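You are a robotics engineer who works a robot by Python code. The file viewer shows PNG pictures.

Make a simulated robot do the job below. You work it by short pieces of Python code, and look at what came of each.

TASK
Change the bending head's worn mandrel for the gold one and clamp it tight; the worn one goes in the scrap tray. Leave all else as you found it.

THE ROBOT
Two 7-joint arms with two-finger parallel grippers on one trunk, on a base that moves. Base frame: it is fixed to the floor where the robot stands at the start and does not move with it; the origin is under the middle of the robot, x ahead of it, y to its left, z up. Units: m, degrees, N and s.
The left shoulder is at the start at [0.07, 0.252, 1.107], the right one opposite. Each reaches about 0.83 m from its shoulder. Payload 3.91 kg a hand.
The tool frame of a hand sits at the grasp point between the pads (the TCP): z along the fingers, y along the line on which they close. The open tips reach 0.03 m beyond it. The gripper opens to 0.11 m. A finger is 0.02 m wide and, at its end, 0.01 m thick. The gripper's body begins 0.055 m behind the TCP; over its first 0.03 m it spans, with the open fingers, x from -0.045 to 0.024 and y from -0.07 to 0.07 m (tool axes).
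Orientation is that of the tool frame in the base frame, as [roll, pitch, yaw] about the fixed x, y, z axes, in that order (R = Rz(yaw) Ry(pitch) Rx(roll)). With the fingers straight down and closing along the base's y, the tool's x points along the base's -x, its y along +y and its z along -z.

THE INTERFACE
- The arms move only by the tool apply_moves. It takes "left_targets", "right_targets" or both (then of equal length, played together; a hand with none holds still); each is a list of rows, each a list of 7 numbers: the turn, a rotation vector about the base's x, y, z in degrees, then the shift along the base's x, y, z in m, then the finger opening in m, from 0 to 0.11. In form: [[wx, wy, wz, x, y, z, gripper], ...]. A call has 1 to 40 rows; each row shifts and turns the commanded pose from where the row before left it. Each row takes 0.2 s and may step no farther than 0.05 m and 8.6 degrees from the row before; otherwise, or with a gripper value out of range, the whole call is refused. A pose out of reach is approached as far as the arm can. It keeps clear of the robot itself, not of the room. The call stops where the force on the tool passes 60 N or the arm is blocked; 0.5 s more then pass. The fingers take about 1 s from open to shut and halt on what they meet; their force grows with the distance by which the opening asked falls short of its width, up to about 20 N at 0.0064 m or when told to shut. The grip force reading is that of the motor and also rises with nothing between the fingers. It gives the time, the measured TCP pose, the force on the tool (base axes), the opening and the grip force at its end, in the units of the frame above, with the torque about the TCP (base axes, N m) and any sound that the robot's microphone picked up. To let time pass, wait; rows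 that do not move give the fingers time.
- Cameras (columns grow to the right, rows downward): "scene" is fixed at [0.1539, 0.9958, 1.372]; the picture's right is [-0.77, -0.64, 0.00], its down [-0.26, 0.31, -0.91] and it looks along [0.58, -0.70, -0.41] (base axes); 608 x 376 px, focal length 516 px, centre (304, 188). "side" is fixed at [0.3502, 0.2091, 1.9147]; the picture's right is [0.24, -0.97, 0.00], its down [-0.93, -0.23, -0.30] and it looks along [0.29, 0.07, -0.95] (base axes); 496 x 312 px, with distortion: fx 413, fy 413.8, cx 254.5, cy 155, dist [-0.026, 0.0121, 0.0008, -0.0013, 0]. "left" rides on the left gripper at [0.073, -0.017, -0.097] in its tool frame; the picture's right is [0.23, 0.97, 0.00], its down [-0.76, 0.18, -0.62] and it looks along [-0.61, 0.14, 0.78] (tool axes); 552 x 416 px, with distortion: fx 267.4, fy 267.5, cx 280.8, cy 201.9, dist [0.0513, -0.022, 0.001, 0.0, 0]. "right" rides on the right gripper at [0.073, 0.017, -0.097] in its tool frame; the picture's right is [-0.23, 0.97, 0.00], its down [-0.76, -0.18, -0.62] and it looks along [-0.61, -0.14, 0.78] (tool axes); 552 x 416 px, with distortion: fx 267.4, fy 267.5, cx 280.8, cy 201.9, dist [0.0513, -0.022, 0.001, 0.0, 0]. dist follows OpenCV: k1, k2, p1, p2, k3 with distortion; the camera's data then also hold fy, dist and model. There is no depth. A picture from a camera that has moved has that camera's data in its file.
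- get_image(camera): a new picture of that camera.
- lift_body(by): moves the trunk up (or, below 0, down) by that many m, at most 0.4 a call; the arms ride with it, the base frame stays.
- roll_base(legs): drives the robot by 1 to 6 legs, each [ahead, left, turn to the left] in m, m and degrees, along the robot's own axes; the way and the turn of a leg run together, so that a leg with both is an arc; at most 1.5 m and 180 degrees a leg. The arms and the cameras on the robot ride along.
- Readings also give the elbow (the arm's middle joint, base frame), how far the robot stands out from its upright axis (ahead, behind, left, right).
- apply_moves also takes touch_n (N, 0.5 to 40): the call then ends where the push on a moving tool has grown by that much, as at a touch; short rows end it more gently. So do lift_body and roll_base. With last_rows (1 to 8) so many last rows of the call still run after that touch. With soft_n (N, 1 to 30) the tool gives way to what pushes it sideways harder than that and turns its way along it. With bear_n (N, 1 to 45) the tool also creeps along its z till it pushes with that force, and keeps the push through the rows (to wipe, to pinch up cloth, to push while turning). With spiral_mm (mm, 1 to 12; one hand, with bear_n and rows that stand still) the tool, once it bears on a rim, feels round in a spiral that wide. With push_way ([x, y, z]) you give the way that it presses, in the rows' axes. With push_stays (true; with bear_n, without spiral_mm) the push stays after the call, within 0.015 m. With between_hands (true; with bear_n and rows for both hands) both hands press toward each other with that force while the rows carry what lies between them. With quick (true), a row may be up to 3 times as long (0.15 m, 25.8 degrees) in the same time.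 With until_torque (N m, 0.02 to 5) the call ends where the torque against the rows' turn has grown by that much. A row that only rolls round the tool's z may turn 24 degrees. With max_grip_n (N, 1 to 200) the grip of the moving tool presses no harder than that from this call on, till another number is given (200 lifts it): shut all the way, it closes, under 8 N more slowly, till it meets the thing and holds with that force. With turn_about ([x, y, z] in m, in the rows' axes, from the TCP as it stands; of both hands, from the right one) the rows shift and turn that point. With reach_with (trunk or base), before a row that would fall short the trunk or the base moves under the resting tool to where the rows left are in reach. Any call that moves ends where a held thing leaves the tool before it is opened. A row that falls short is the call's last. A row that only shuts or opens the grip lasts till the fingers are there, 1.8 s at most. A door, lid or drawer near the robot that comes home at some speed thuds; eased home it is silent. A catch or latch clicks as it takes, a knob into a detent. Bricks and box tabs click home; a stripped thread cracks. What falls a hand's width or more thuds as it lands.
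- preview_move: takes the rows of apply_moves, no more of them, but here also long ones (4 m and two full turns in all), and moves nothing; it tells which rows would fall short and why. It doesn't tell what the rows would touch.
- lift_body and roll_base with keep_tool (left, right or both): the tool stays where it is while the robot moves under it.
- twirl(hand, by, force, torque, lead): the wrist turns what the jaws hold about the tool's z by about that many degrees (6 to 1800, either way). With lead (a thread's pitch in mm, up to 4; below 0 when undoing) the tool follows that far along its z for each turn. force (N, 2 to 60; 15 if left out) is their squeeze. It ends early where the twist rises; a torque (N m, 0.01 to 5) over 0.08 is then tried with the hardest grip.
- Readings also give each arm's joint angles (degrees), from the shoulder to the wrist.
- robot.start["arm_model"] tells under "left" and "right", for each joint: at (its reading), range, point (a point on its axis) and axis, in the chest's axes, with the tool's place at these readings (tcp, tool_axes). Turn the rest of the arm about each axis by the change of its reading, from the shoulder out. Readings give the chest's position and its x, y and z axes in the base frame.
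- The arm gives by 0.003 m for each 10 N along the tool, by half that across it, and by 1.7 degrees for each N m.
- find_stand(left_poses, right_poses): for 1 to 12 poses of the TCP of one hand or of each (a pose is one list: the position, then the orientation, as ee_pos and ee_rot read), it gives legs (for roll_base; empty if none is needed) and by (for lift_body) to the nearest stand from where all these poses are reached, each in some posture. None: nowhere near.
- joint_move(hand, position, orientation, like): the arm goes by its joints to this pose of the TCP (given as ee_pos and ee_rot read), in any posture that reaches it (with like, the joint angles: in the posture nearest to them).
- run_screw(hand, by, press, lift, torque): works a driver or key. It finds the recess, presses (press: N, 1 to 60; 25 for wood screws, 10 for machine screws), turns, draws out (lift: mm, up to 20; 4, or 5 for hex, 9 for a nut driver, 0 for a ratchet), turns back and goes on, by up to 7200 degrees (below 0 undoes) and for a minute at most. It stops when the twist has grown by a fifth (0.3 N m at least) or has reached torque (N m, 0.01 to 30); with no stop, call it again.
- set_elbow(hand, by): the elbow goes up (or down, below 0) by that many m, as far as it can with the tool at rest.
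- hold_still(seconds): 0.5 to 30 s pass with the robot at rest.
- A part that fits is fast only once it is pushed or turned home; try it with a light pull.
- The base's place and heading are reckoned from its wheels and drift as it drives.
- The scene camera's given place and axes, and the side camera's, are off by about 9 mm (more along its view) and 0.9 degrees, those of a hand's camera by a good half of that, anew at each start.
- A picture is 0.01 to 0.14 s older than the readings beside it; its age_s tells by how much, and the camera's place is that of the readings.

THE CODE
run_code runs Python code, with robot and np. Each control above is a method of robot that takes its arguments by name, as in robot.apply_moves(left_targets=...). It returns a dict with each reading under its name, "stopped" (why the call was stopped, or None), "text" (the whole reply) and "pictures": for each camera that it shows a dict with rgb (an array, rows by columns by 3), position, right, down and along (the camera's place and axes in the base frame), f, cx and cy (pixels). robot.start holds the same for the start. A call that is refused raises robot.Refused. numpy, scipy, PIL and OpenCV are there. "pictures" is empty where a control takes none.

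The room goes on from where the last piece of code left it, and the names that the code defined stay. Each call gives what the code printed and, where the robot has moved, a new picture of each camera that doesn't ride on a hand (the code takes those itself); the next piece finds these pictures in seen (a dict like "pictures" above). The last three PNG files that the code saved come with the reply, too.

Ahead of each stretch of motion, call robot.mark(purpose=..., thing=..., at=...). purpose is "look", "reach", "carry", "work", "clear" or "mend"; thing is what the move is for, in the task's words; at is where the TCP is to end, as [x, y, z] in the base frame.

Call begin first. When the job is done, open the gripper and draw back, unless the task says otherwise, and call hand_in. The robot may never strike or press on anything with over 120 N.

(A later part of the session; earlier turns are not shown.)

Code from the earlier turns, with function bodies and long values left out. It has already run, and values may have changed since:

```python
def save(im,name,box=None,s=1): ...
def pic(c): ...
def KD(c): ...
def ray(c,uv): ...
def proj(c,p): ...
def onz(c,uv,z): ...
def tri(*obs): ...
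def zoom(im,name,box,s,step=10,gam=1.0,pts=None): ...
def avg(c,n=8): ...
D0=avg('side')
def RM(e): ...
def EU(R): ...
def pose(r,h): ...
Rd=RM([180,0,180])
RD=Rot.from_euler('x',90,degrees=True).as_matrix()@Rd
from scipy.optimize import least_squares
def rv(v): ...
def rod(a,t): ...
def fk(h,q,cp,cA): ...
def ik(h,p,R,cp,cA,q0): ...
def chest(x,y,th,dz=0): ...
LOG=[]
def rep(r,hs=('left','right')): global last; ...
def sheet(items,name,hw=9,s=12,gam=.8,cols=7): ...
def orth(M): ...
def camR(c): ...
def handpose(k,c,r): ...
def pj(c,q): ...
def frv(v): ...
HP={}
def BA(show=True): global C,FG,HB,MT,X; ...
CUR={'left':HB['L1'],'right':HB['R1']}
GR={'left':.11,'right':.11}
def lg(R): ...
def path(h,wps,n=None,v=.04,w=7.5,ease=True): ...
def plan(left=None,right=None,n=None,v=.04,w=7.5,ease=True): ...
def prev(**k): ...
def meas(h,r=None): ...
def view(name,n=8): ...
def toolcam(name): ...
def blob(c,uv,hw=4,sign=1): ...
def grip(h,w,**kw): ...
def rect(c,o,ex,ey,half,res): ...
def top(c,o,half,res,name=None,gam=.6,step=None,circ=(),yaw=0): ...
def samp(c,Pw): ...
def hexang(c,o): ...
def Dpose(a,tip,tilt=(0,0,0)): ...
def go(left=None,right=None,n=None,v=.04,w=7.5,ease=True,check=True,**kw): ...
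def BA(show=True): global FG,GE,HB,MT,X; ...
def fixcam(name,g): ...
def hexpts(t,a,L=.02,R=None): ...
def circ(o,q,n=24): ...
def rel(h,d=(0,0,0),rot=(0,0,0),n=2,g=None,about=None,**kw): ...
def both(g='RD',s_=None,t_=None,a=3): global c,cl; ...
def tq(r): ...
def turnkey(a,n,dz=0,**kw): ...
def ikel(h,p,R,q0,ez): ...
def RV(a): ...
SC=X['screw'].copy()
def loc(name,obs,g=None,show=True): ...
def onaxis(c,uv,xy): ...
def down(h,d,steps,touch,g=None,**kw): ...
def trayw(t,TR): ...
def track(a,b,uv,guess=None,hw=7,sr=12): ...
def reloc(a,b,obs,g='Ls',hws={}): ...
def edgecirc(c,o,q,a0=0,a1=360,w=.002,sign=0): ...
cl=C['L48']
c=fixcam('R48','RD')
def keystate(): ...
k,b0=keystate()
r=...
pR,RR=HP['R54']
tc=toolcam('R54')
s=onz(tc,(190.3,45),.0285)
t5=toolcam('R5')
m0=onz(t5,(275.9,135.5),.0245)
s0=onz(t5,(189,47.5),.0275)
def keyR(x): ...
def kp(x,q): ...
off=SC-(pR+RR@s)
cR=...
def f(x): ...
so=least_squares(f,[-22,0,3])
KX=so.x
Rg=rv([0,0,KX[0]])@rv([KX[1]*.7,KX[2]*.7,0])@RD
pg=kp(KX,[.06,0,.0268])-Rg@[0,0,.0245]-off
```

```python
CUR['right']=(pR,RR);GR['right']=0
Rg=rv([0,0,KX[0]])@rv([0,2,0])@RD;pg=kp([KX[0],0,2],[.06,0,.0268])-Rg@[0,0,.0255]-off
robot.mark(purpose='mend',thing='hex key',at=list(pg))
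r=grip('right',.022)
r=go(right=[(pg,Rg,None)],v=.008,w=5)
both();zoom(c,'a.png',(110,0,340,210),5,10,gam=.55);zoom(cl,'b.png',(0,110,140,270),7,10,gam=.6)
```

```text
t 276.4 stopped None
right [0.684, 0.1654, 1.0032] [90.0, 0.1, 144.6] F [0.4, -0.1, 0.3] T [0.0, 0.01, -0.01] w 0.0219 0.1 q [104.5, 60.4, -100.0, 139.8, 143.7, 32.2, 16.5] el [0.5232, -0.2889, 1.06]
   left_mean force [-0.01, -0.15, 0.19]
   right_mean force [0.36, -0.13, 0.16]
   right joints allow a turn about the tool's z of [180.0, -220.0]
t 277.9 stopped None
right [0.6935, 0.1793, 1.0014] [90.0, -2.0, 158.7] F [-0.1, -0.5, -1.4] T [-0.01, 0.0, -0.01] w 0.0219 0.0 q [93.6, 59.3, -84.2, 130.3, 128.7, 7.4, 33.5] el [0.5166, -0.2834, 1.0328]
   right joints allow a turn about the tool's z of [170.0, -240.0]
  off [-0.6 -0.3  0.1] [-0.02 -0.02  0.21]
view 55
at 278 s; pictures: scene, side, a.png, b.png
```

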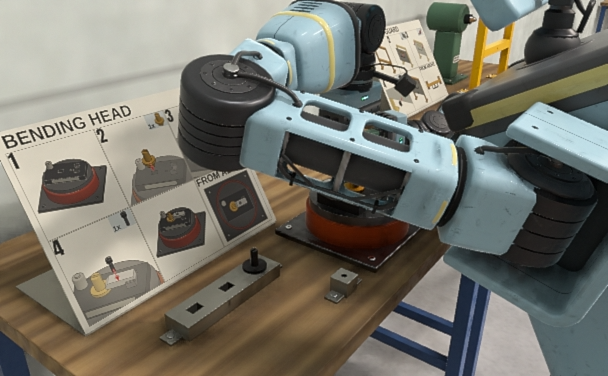

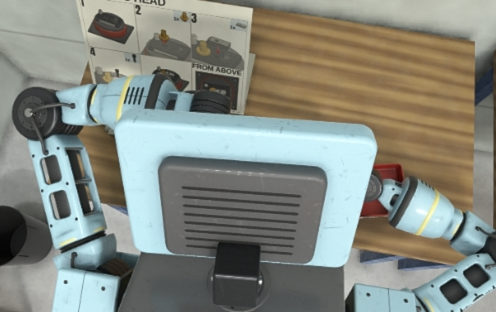

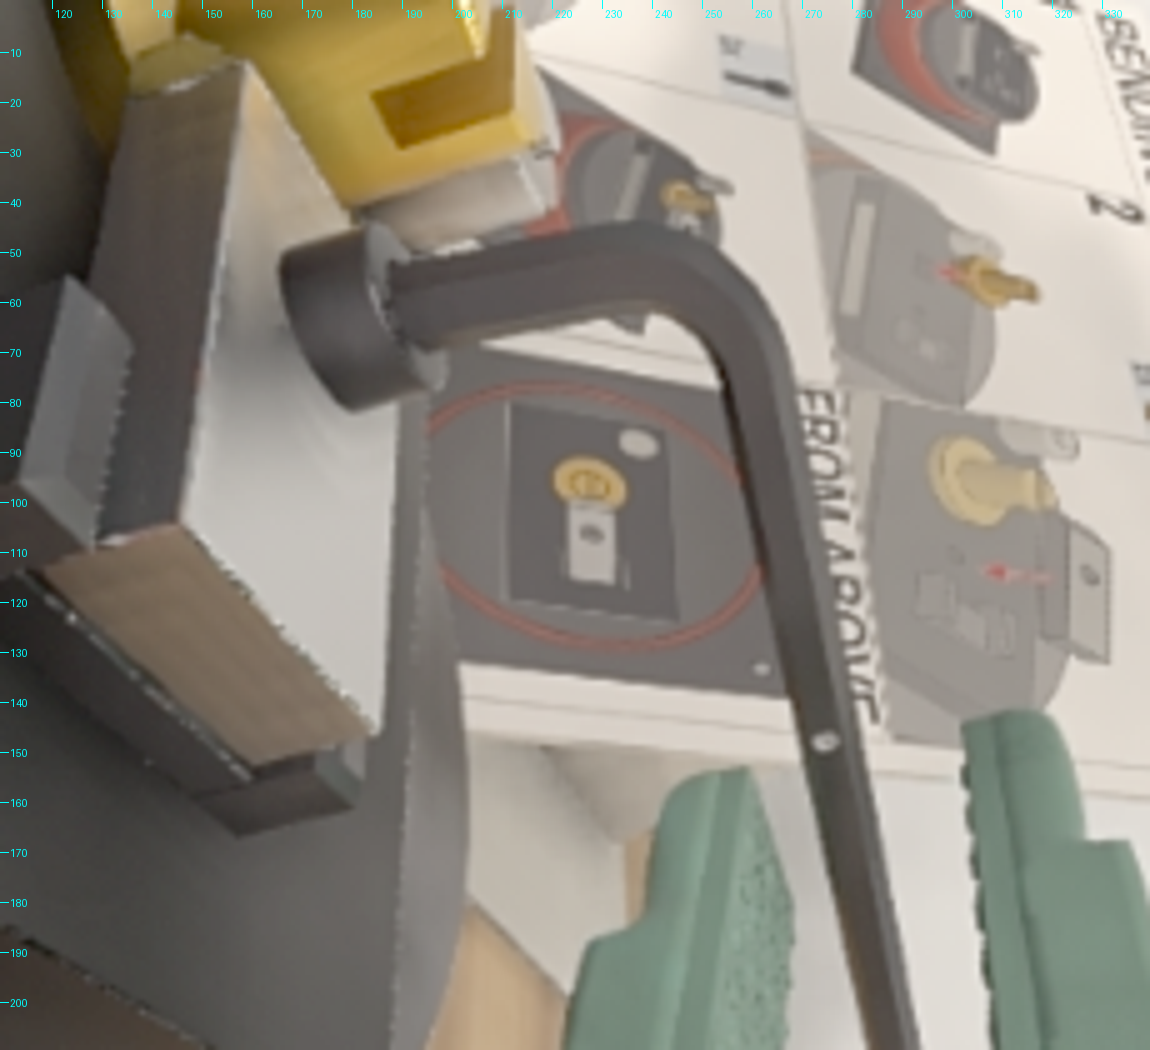

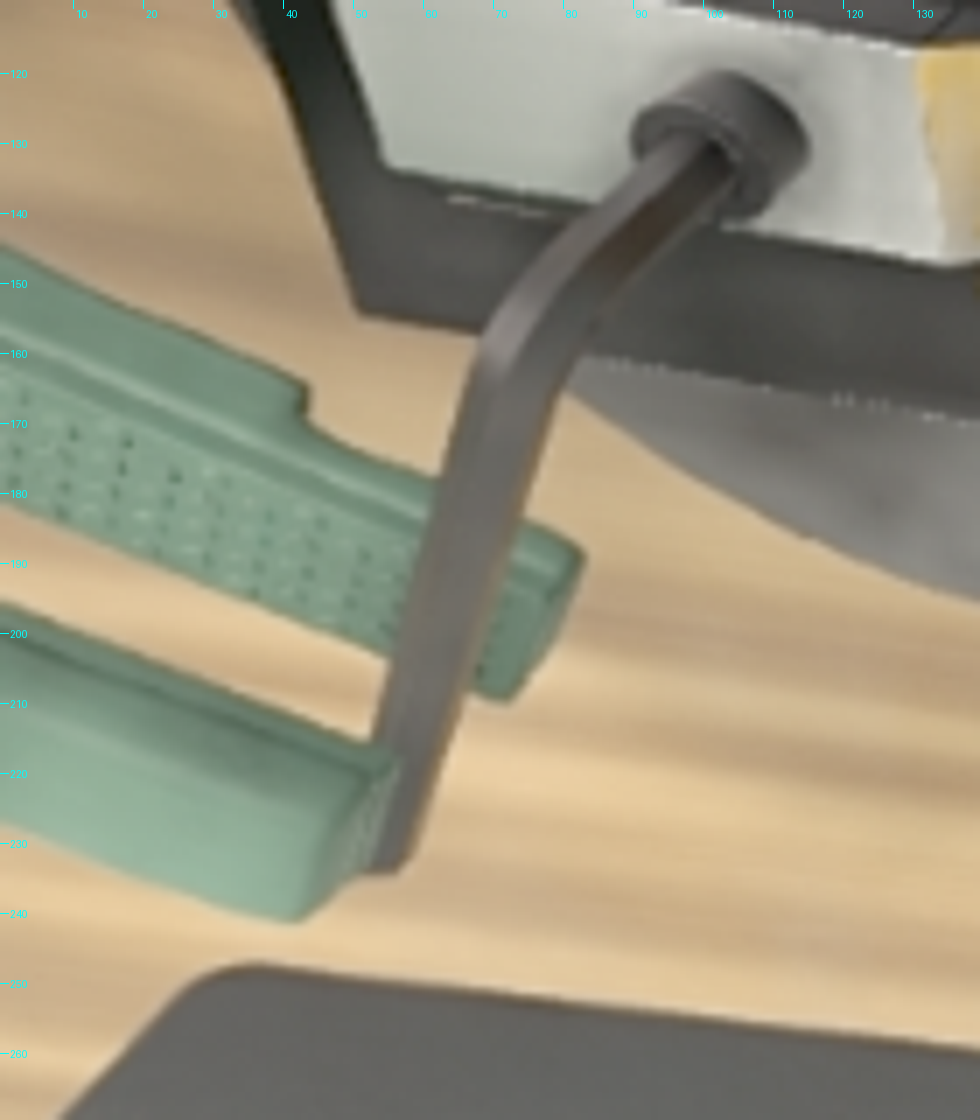

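```python
r=grip('right',0)
robot.mark(purpose='carry',thing='hex key',at=[.90,.0023,.89])
wv=rv([0,0,KX[0]])@np.array([0,-2.,0])
rows=[[*wv,0,0,.003,0]]+[[0,0,0,0,0,z,0] for z in(.002,.003,.004,.005)]
r=robot.apply_moves(right_targets=[[float(a) for a in x] for x in rows],touch_n=8);rep(r,['right']);CUR['right']=meas('right')
both();zoom(c,'a.png',(110,0,340,210),5,10,gam=.55);zoom(cl,'b.png',(0,70,200,270),6,10,gam=.6)
```

```text
t 278.4 stopped None
right [0.6934, 0.1793, 1.0013] [90.0, -2.0, 158.7] F [-0.5, 0.3, 0.5] T [0.0, -0.02, 0.01] w 0.0059 20.5 q [93.6, 59.3, -84.1, 130.3, 128.7, 7.3, 33.5] el [0.5166, -0.2834, 1.0328]
   left_mean force [0.04, 0.27, 0.15]
   right_mean force [-0.29, 0.31, 0.11]
   right joints allow a turn about the tool's z of [170.0, -240.0]
t 279.9 stopped None
right [0.6942, 0.1809, 1.0169] [90.0, -0.3, 158.7] F [0.4, -0.2, 0.0] T [0.02, 0.0, -0.02] w 0.0059 20.3 q [99.4, 59.8, -87.7, 131.2, 131.5, 8.5, 32.1] el [0.5226, -0.2868, 1.0489]
   right joints allow a turn about the tool's z of [170.0, -240.0]
view 56
at 280 s; pictures: scene, side, a.png, b.png
```

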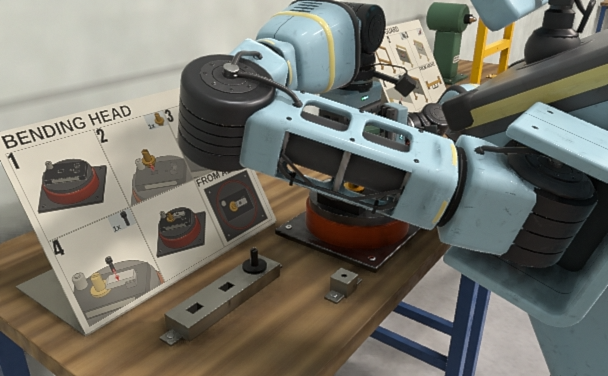

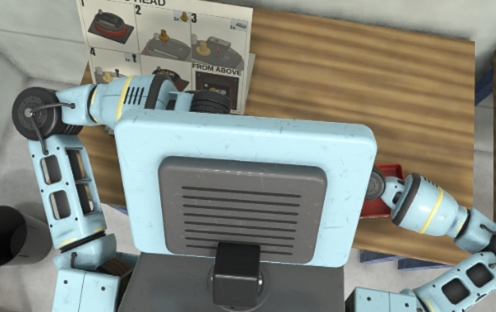

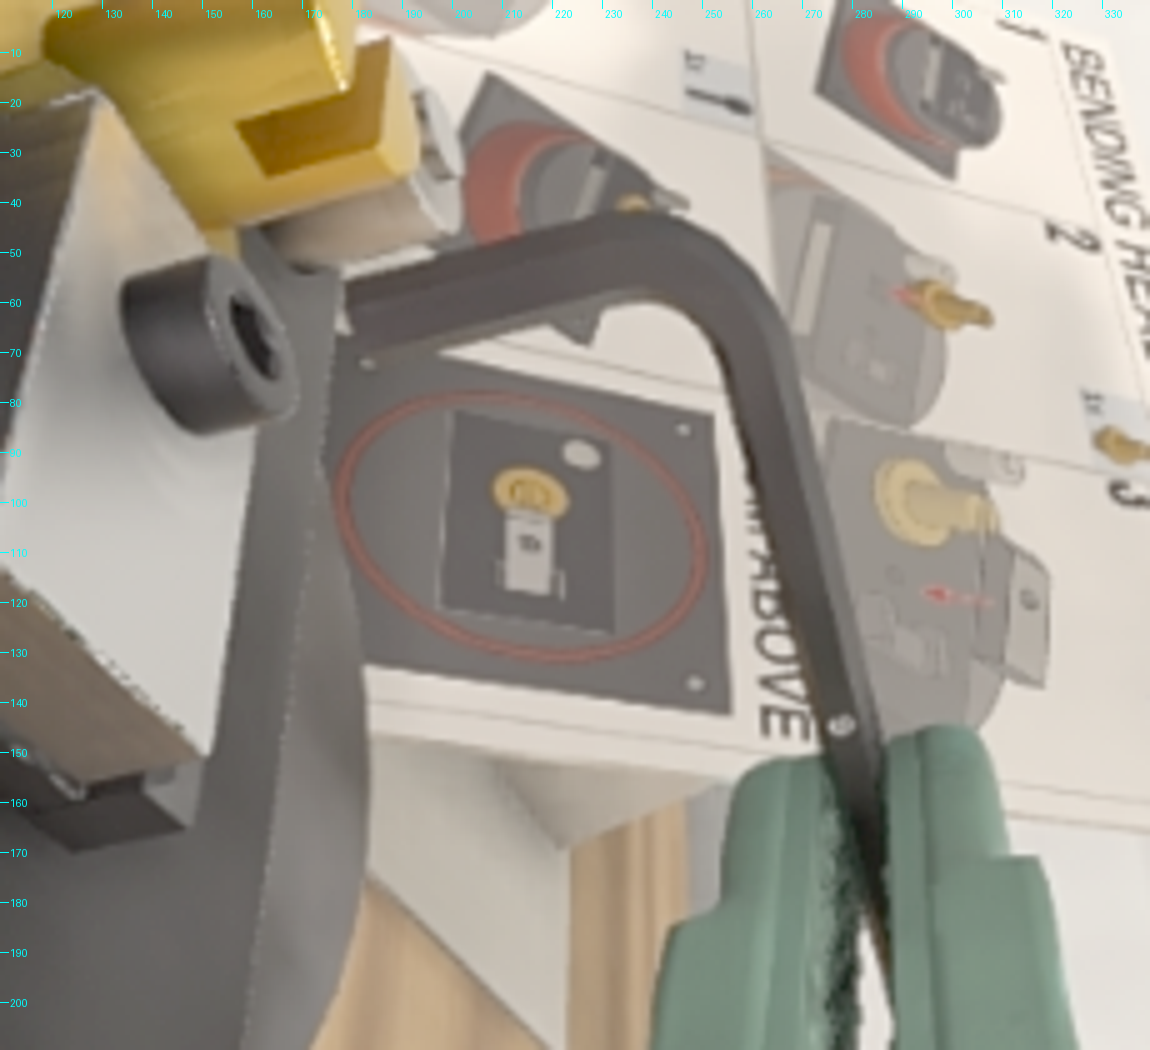

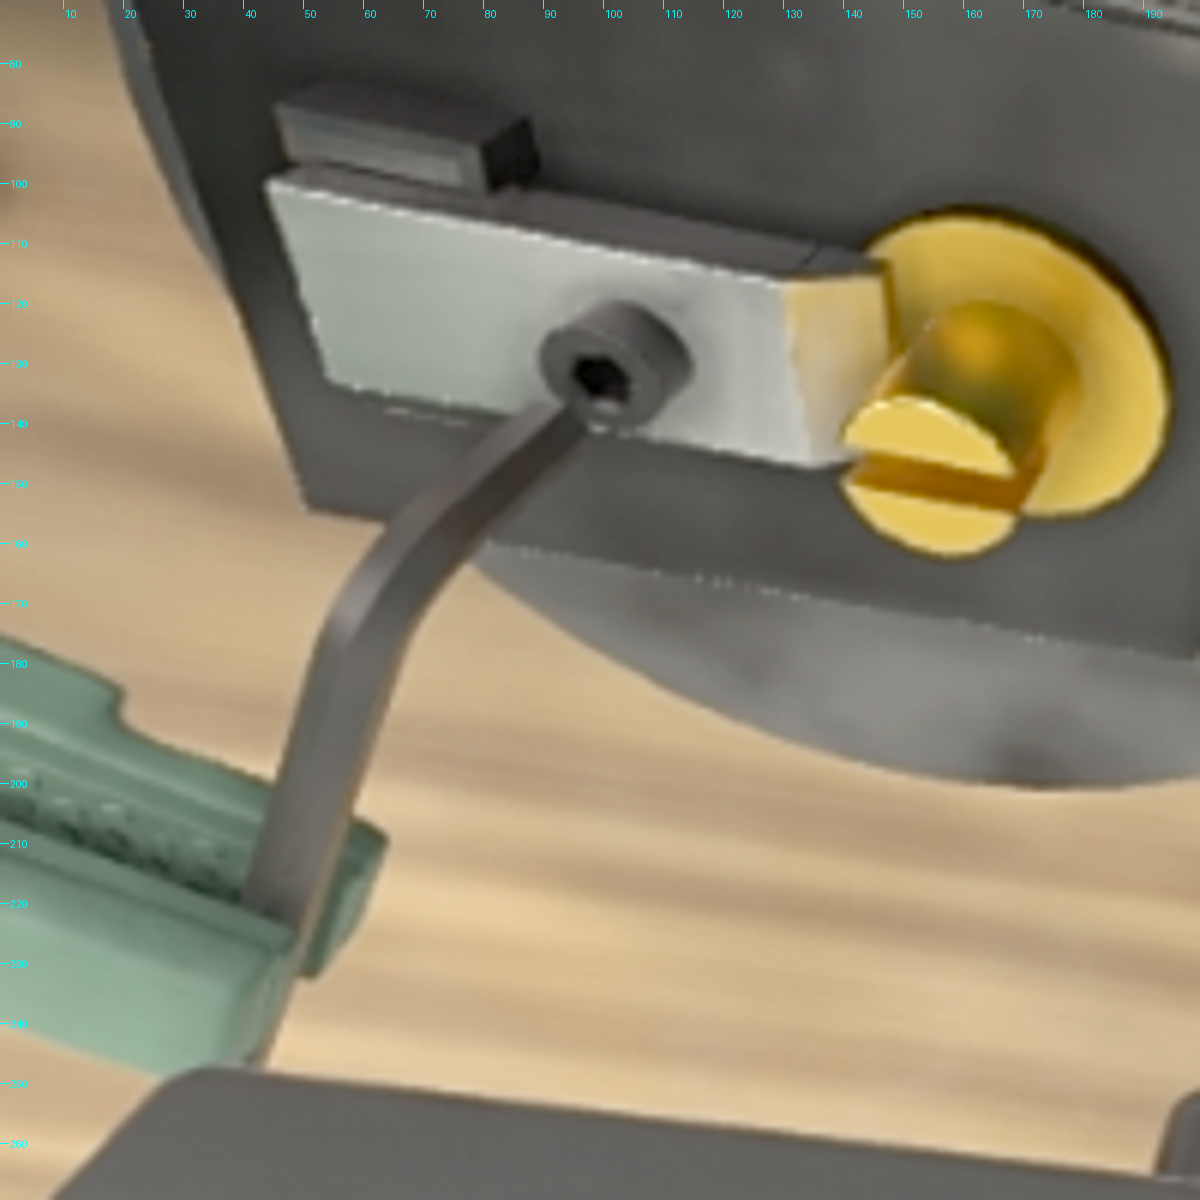

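```python
KP=np.array([.900,.0023,.8895])
r=go(right=[([.72,.16,1.055],rv([0,0,-16])@rv([76,0,0])@Rd,None),([.82,.07,1.05],rv([0,0,-5])@rv([32,0,0])@Rd,None),(KP+[-.004,.002,.06],Rd,None),(KP+[0,0,.009],Rd,None)],w=7)
r=down('right',(0,0),[2,2,2,1.5,1.2,1.2,1.2,1.2,1.2],2.5)
c=view('R57');save(c,'a.png',None,2)
```

```text
t 283.8 stopped None
right [0.8997, 0.0033, 0.8978] [-179.7, 0.3, -179.8] F [-0.2, 1.5, -0.3] T [0.0, -0.01, 0.02] w 0.0059 20.0 q [132.8, 26.2, -124.4, 62.4, 114.8, -72.0, 32.2] el [0.633, -0.1309, 1.1701]
   right joints allow a turn about the tool's z of [140.0, -200.0]
  off [-0.3  1.  -0.7] [-0.28 -0.27  0.17]
t 286.0 stopped stopped in row 8 (right hand): the force on the tool changed by as much as was asked; the commanded pose now lies on the row's line, as far along as the tool got
right [0.8985, 0.0026, 0.8895] [-179.8, 0.3, -179.8] F [0.3, -0.1, 0.1] T [0.0, 0.02, 0.0] w 0.0059 20.3 q [132.0, 26.4, -124.3, 62.5, 114.3, -71.4, 32.4] el [0.6335, -0.1304, 1.1655]
   right joints allow a turn about the tool's z of [140.0, -200.0]
   stopped in row 8 (right hand) the force on the tool changed by as much as was asked; the commanded pose now lies on the row's line, as far along as the tool got
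at 286 s; pictures: scene, side, a.png
```

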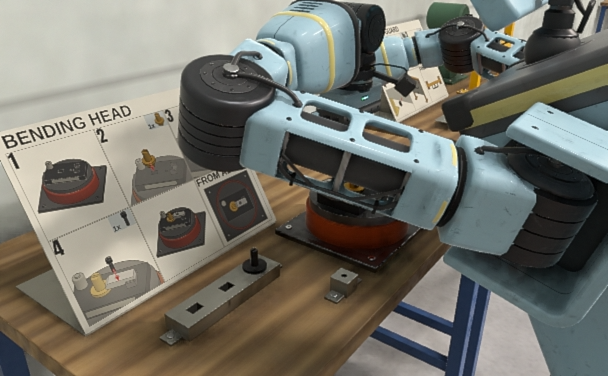

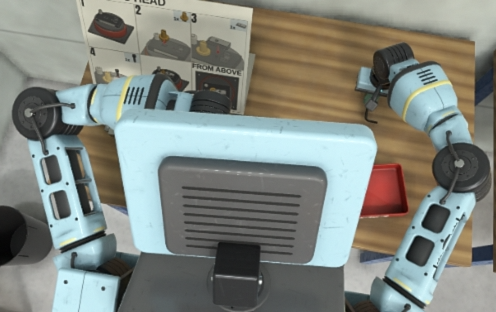

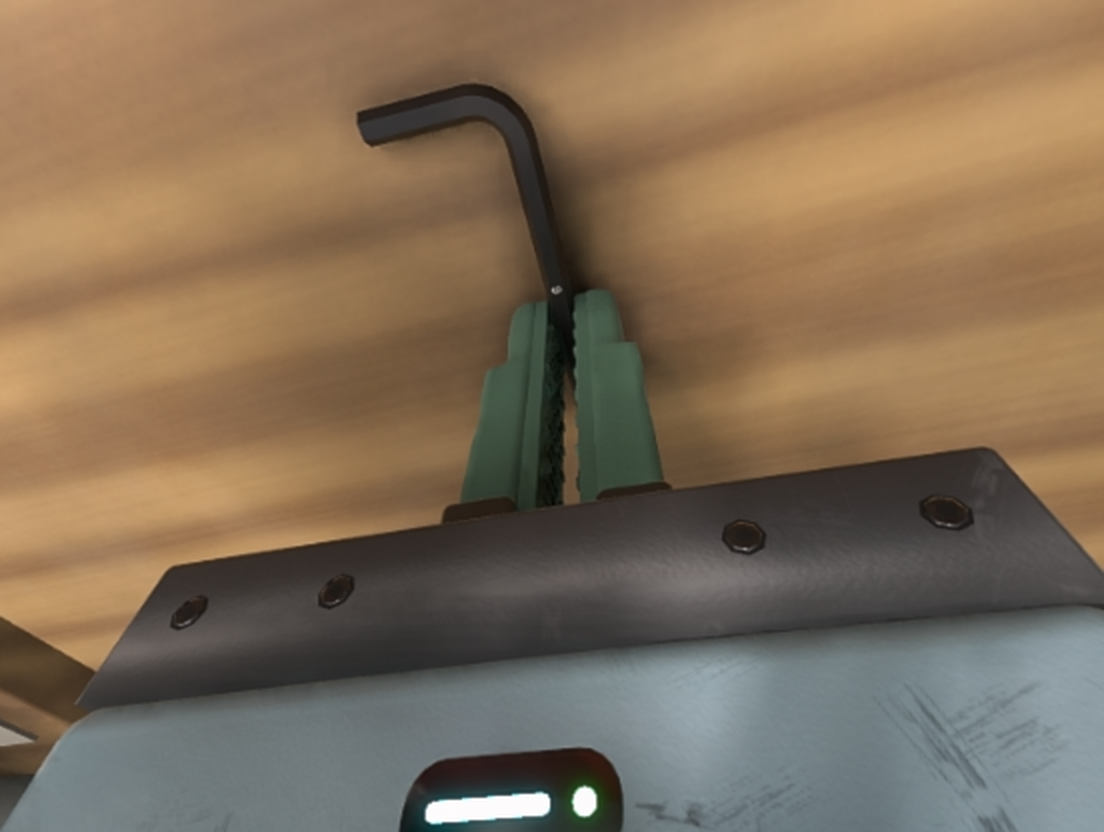

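```python
robot.mark(purpose='clear',thing='hex key',at=[.66,-.02,1.10])
r=grip('right',.025)
r=go(right=[(KP+[-.003,0,.05],None,.05),([.82,-.005,1.05],None,.09),([.66,-.02,1.10],Rd,.11)],left=[([.59,.36,1.11],None,.11)],v=.045)
cr=view('R58');cl2=view('L58');save(cr,'a.png',None,2);save(cl2,'b.png',None,2)
D4=avg('side');S4=avg('scene')
save(np.concatenate([D0['rgb'][60:240,330:450],D4['rgb'][60:240,330:450]],1),'c.png',None,5)
print([ (l['clock'],k) for l in LOG for k in l if 'sound' in k or 'heard' in k or 'leant' in k],[l['clock'] for l in LOG if any(w in l['text'] for w in('crack','thud','click'))])
```

```text
t 286.5 stopped None
right [0.8985, 0.0026, 0.8895] [-179.8, 0.3, -179.8] F [-0.4, -0.4, 0.1] T [-0.01, 0.01, -0.03] w 0.0248 0.0 q [132.0, 26.4, -124.3, 62.5, 114.3, -71.3, 32.4] el [0.6335, -0.1304, 1.1655]
   left_mean force [0.02, -0.2, 0.22]
   right_mean force [0.08, -0.32, 0.19]
   right joints allow a turn about the tool's z of [140.0, -200.0]
t 289.0 stopped None
left [0.5917, 0.3597, 1.108] [-179.9, 0.4, -177.3] F [0.0, 0.2, 0.6] T [-0.01, -0.02, -0.03] w 0.1103 0.0 q [138.5, 33.8, -76.0, 119.5, 116.9, -102.5, 89.4] el [0.5464, 0.6538, 1.2174]
right [0.6594, -0.0204, 1.0983] [179.8, 0.3, -179.8] F [-0.1, 0.3, 0.7] T [0.02, 0.02, -0.04] w 0.1086 0.2 q [154.9, 57.9, -100.4, 118.2, 116.2, -98.7, 64.4] el [0.5074, -0.2807, 1.2288]
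   left joints allow a turn about the tool's z of [260.0, -90.0]
   right joints allow a turn about the tool's z of [110.0, -240.0]
  off [ 0.7  1.4 -1.2] [-0.1  -0.34 -0.4 ]
  off [-0.6 -0.8 -1.2] [ 0.19 -0.32  0.14]
[(22.4, 'the right forearm leant on something, up to 4 N'), (23.4, 'the right forearm leant on something, up to 5 N')] []
at 289 s; pictures: scene, side, a.png, b.png, c.png
```

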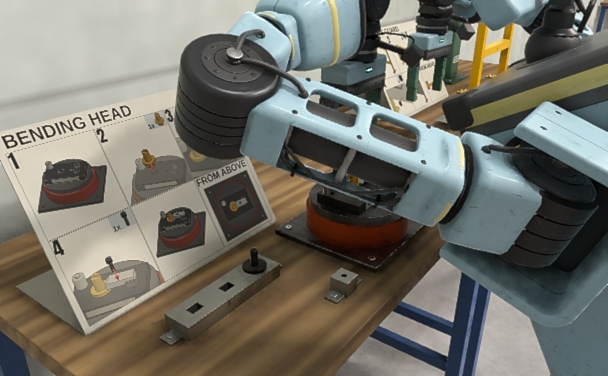

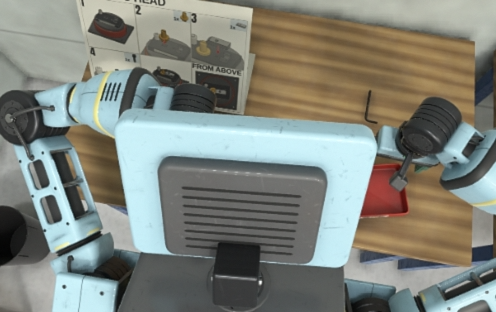

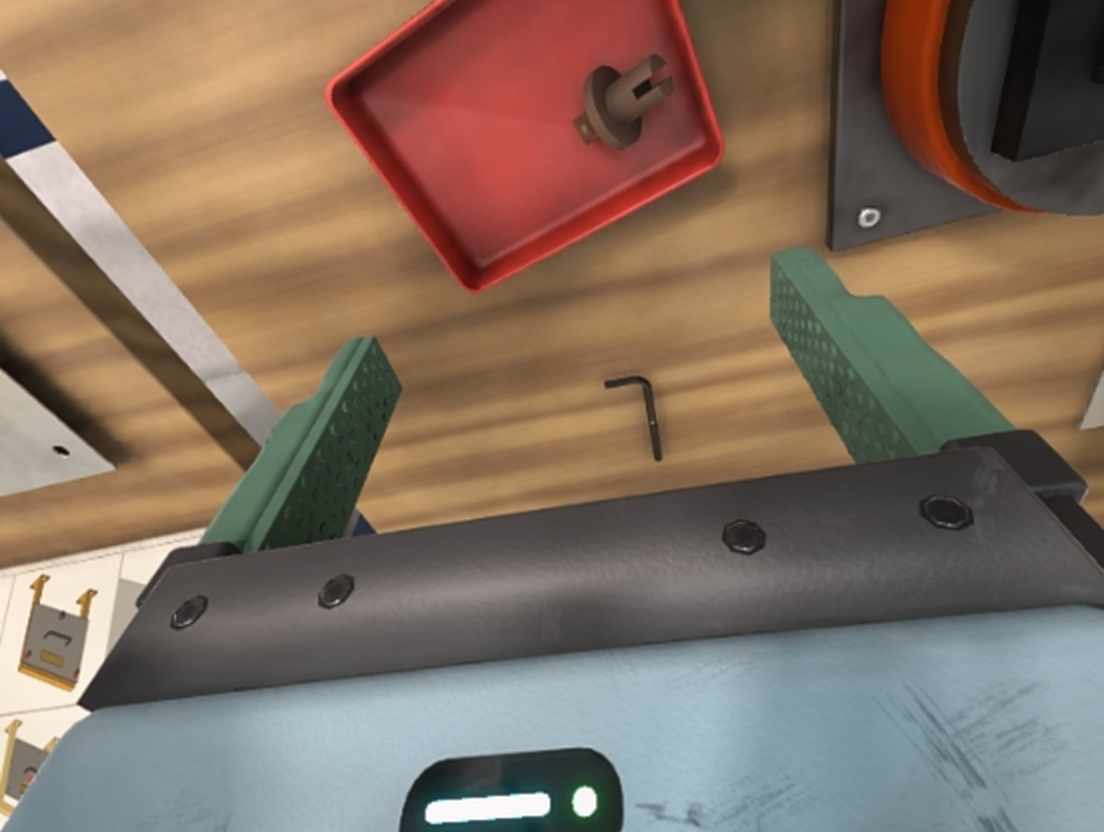

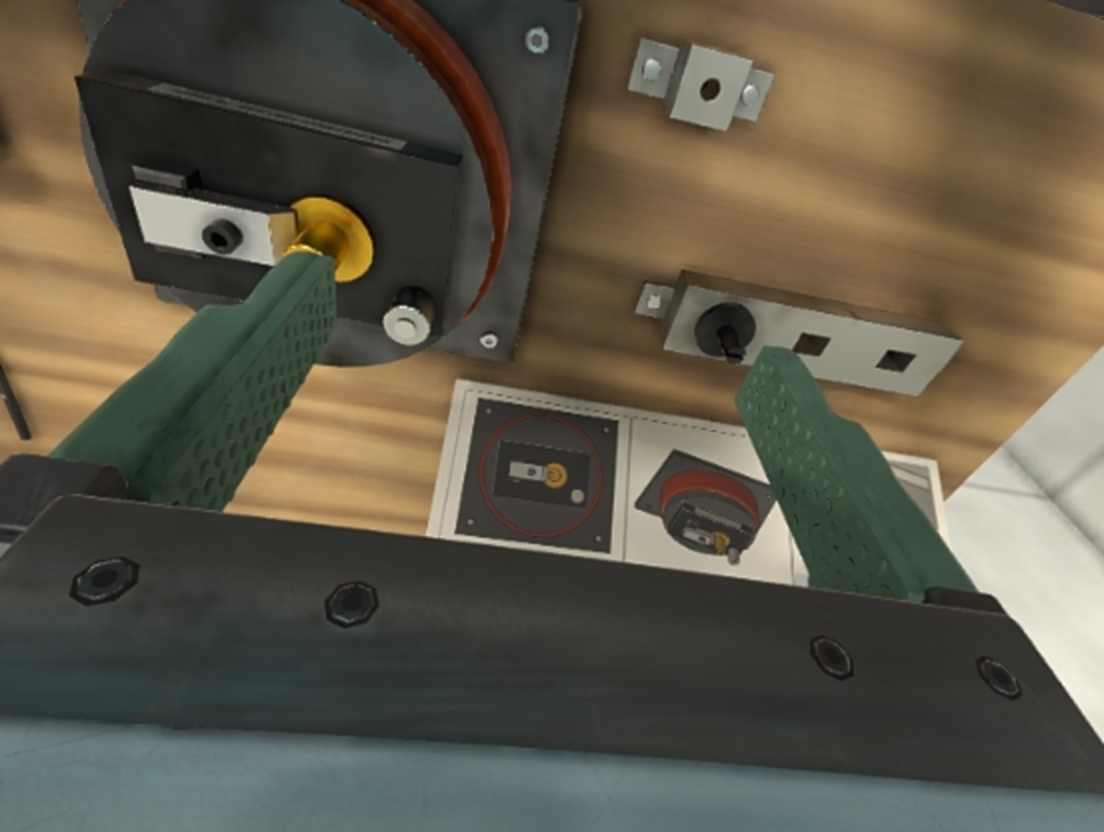

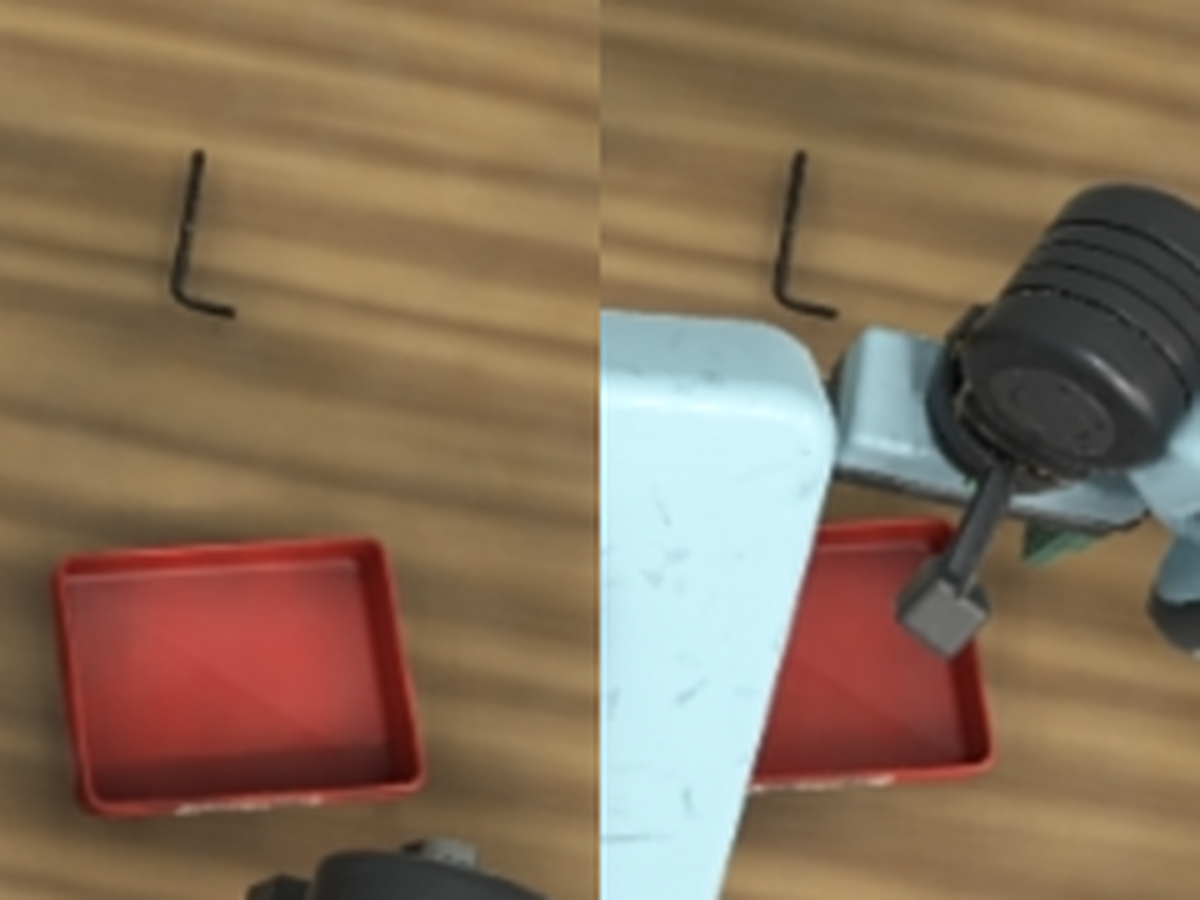

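Request:
hand_in()

```text
Handed in.
```

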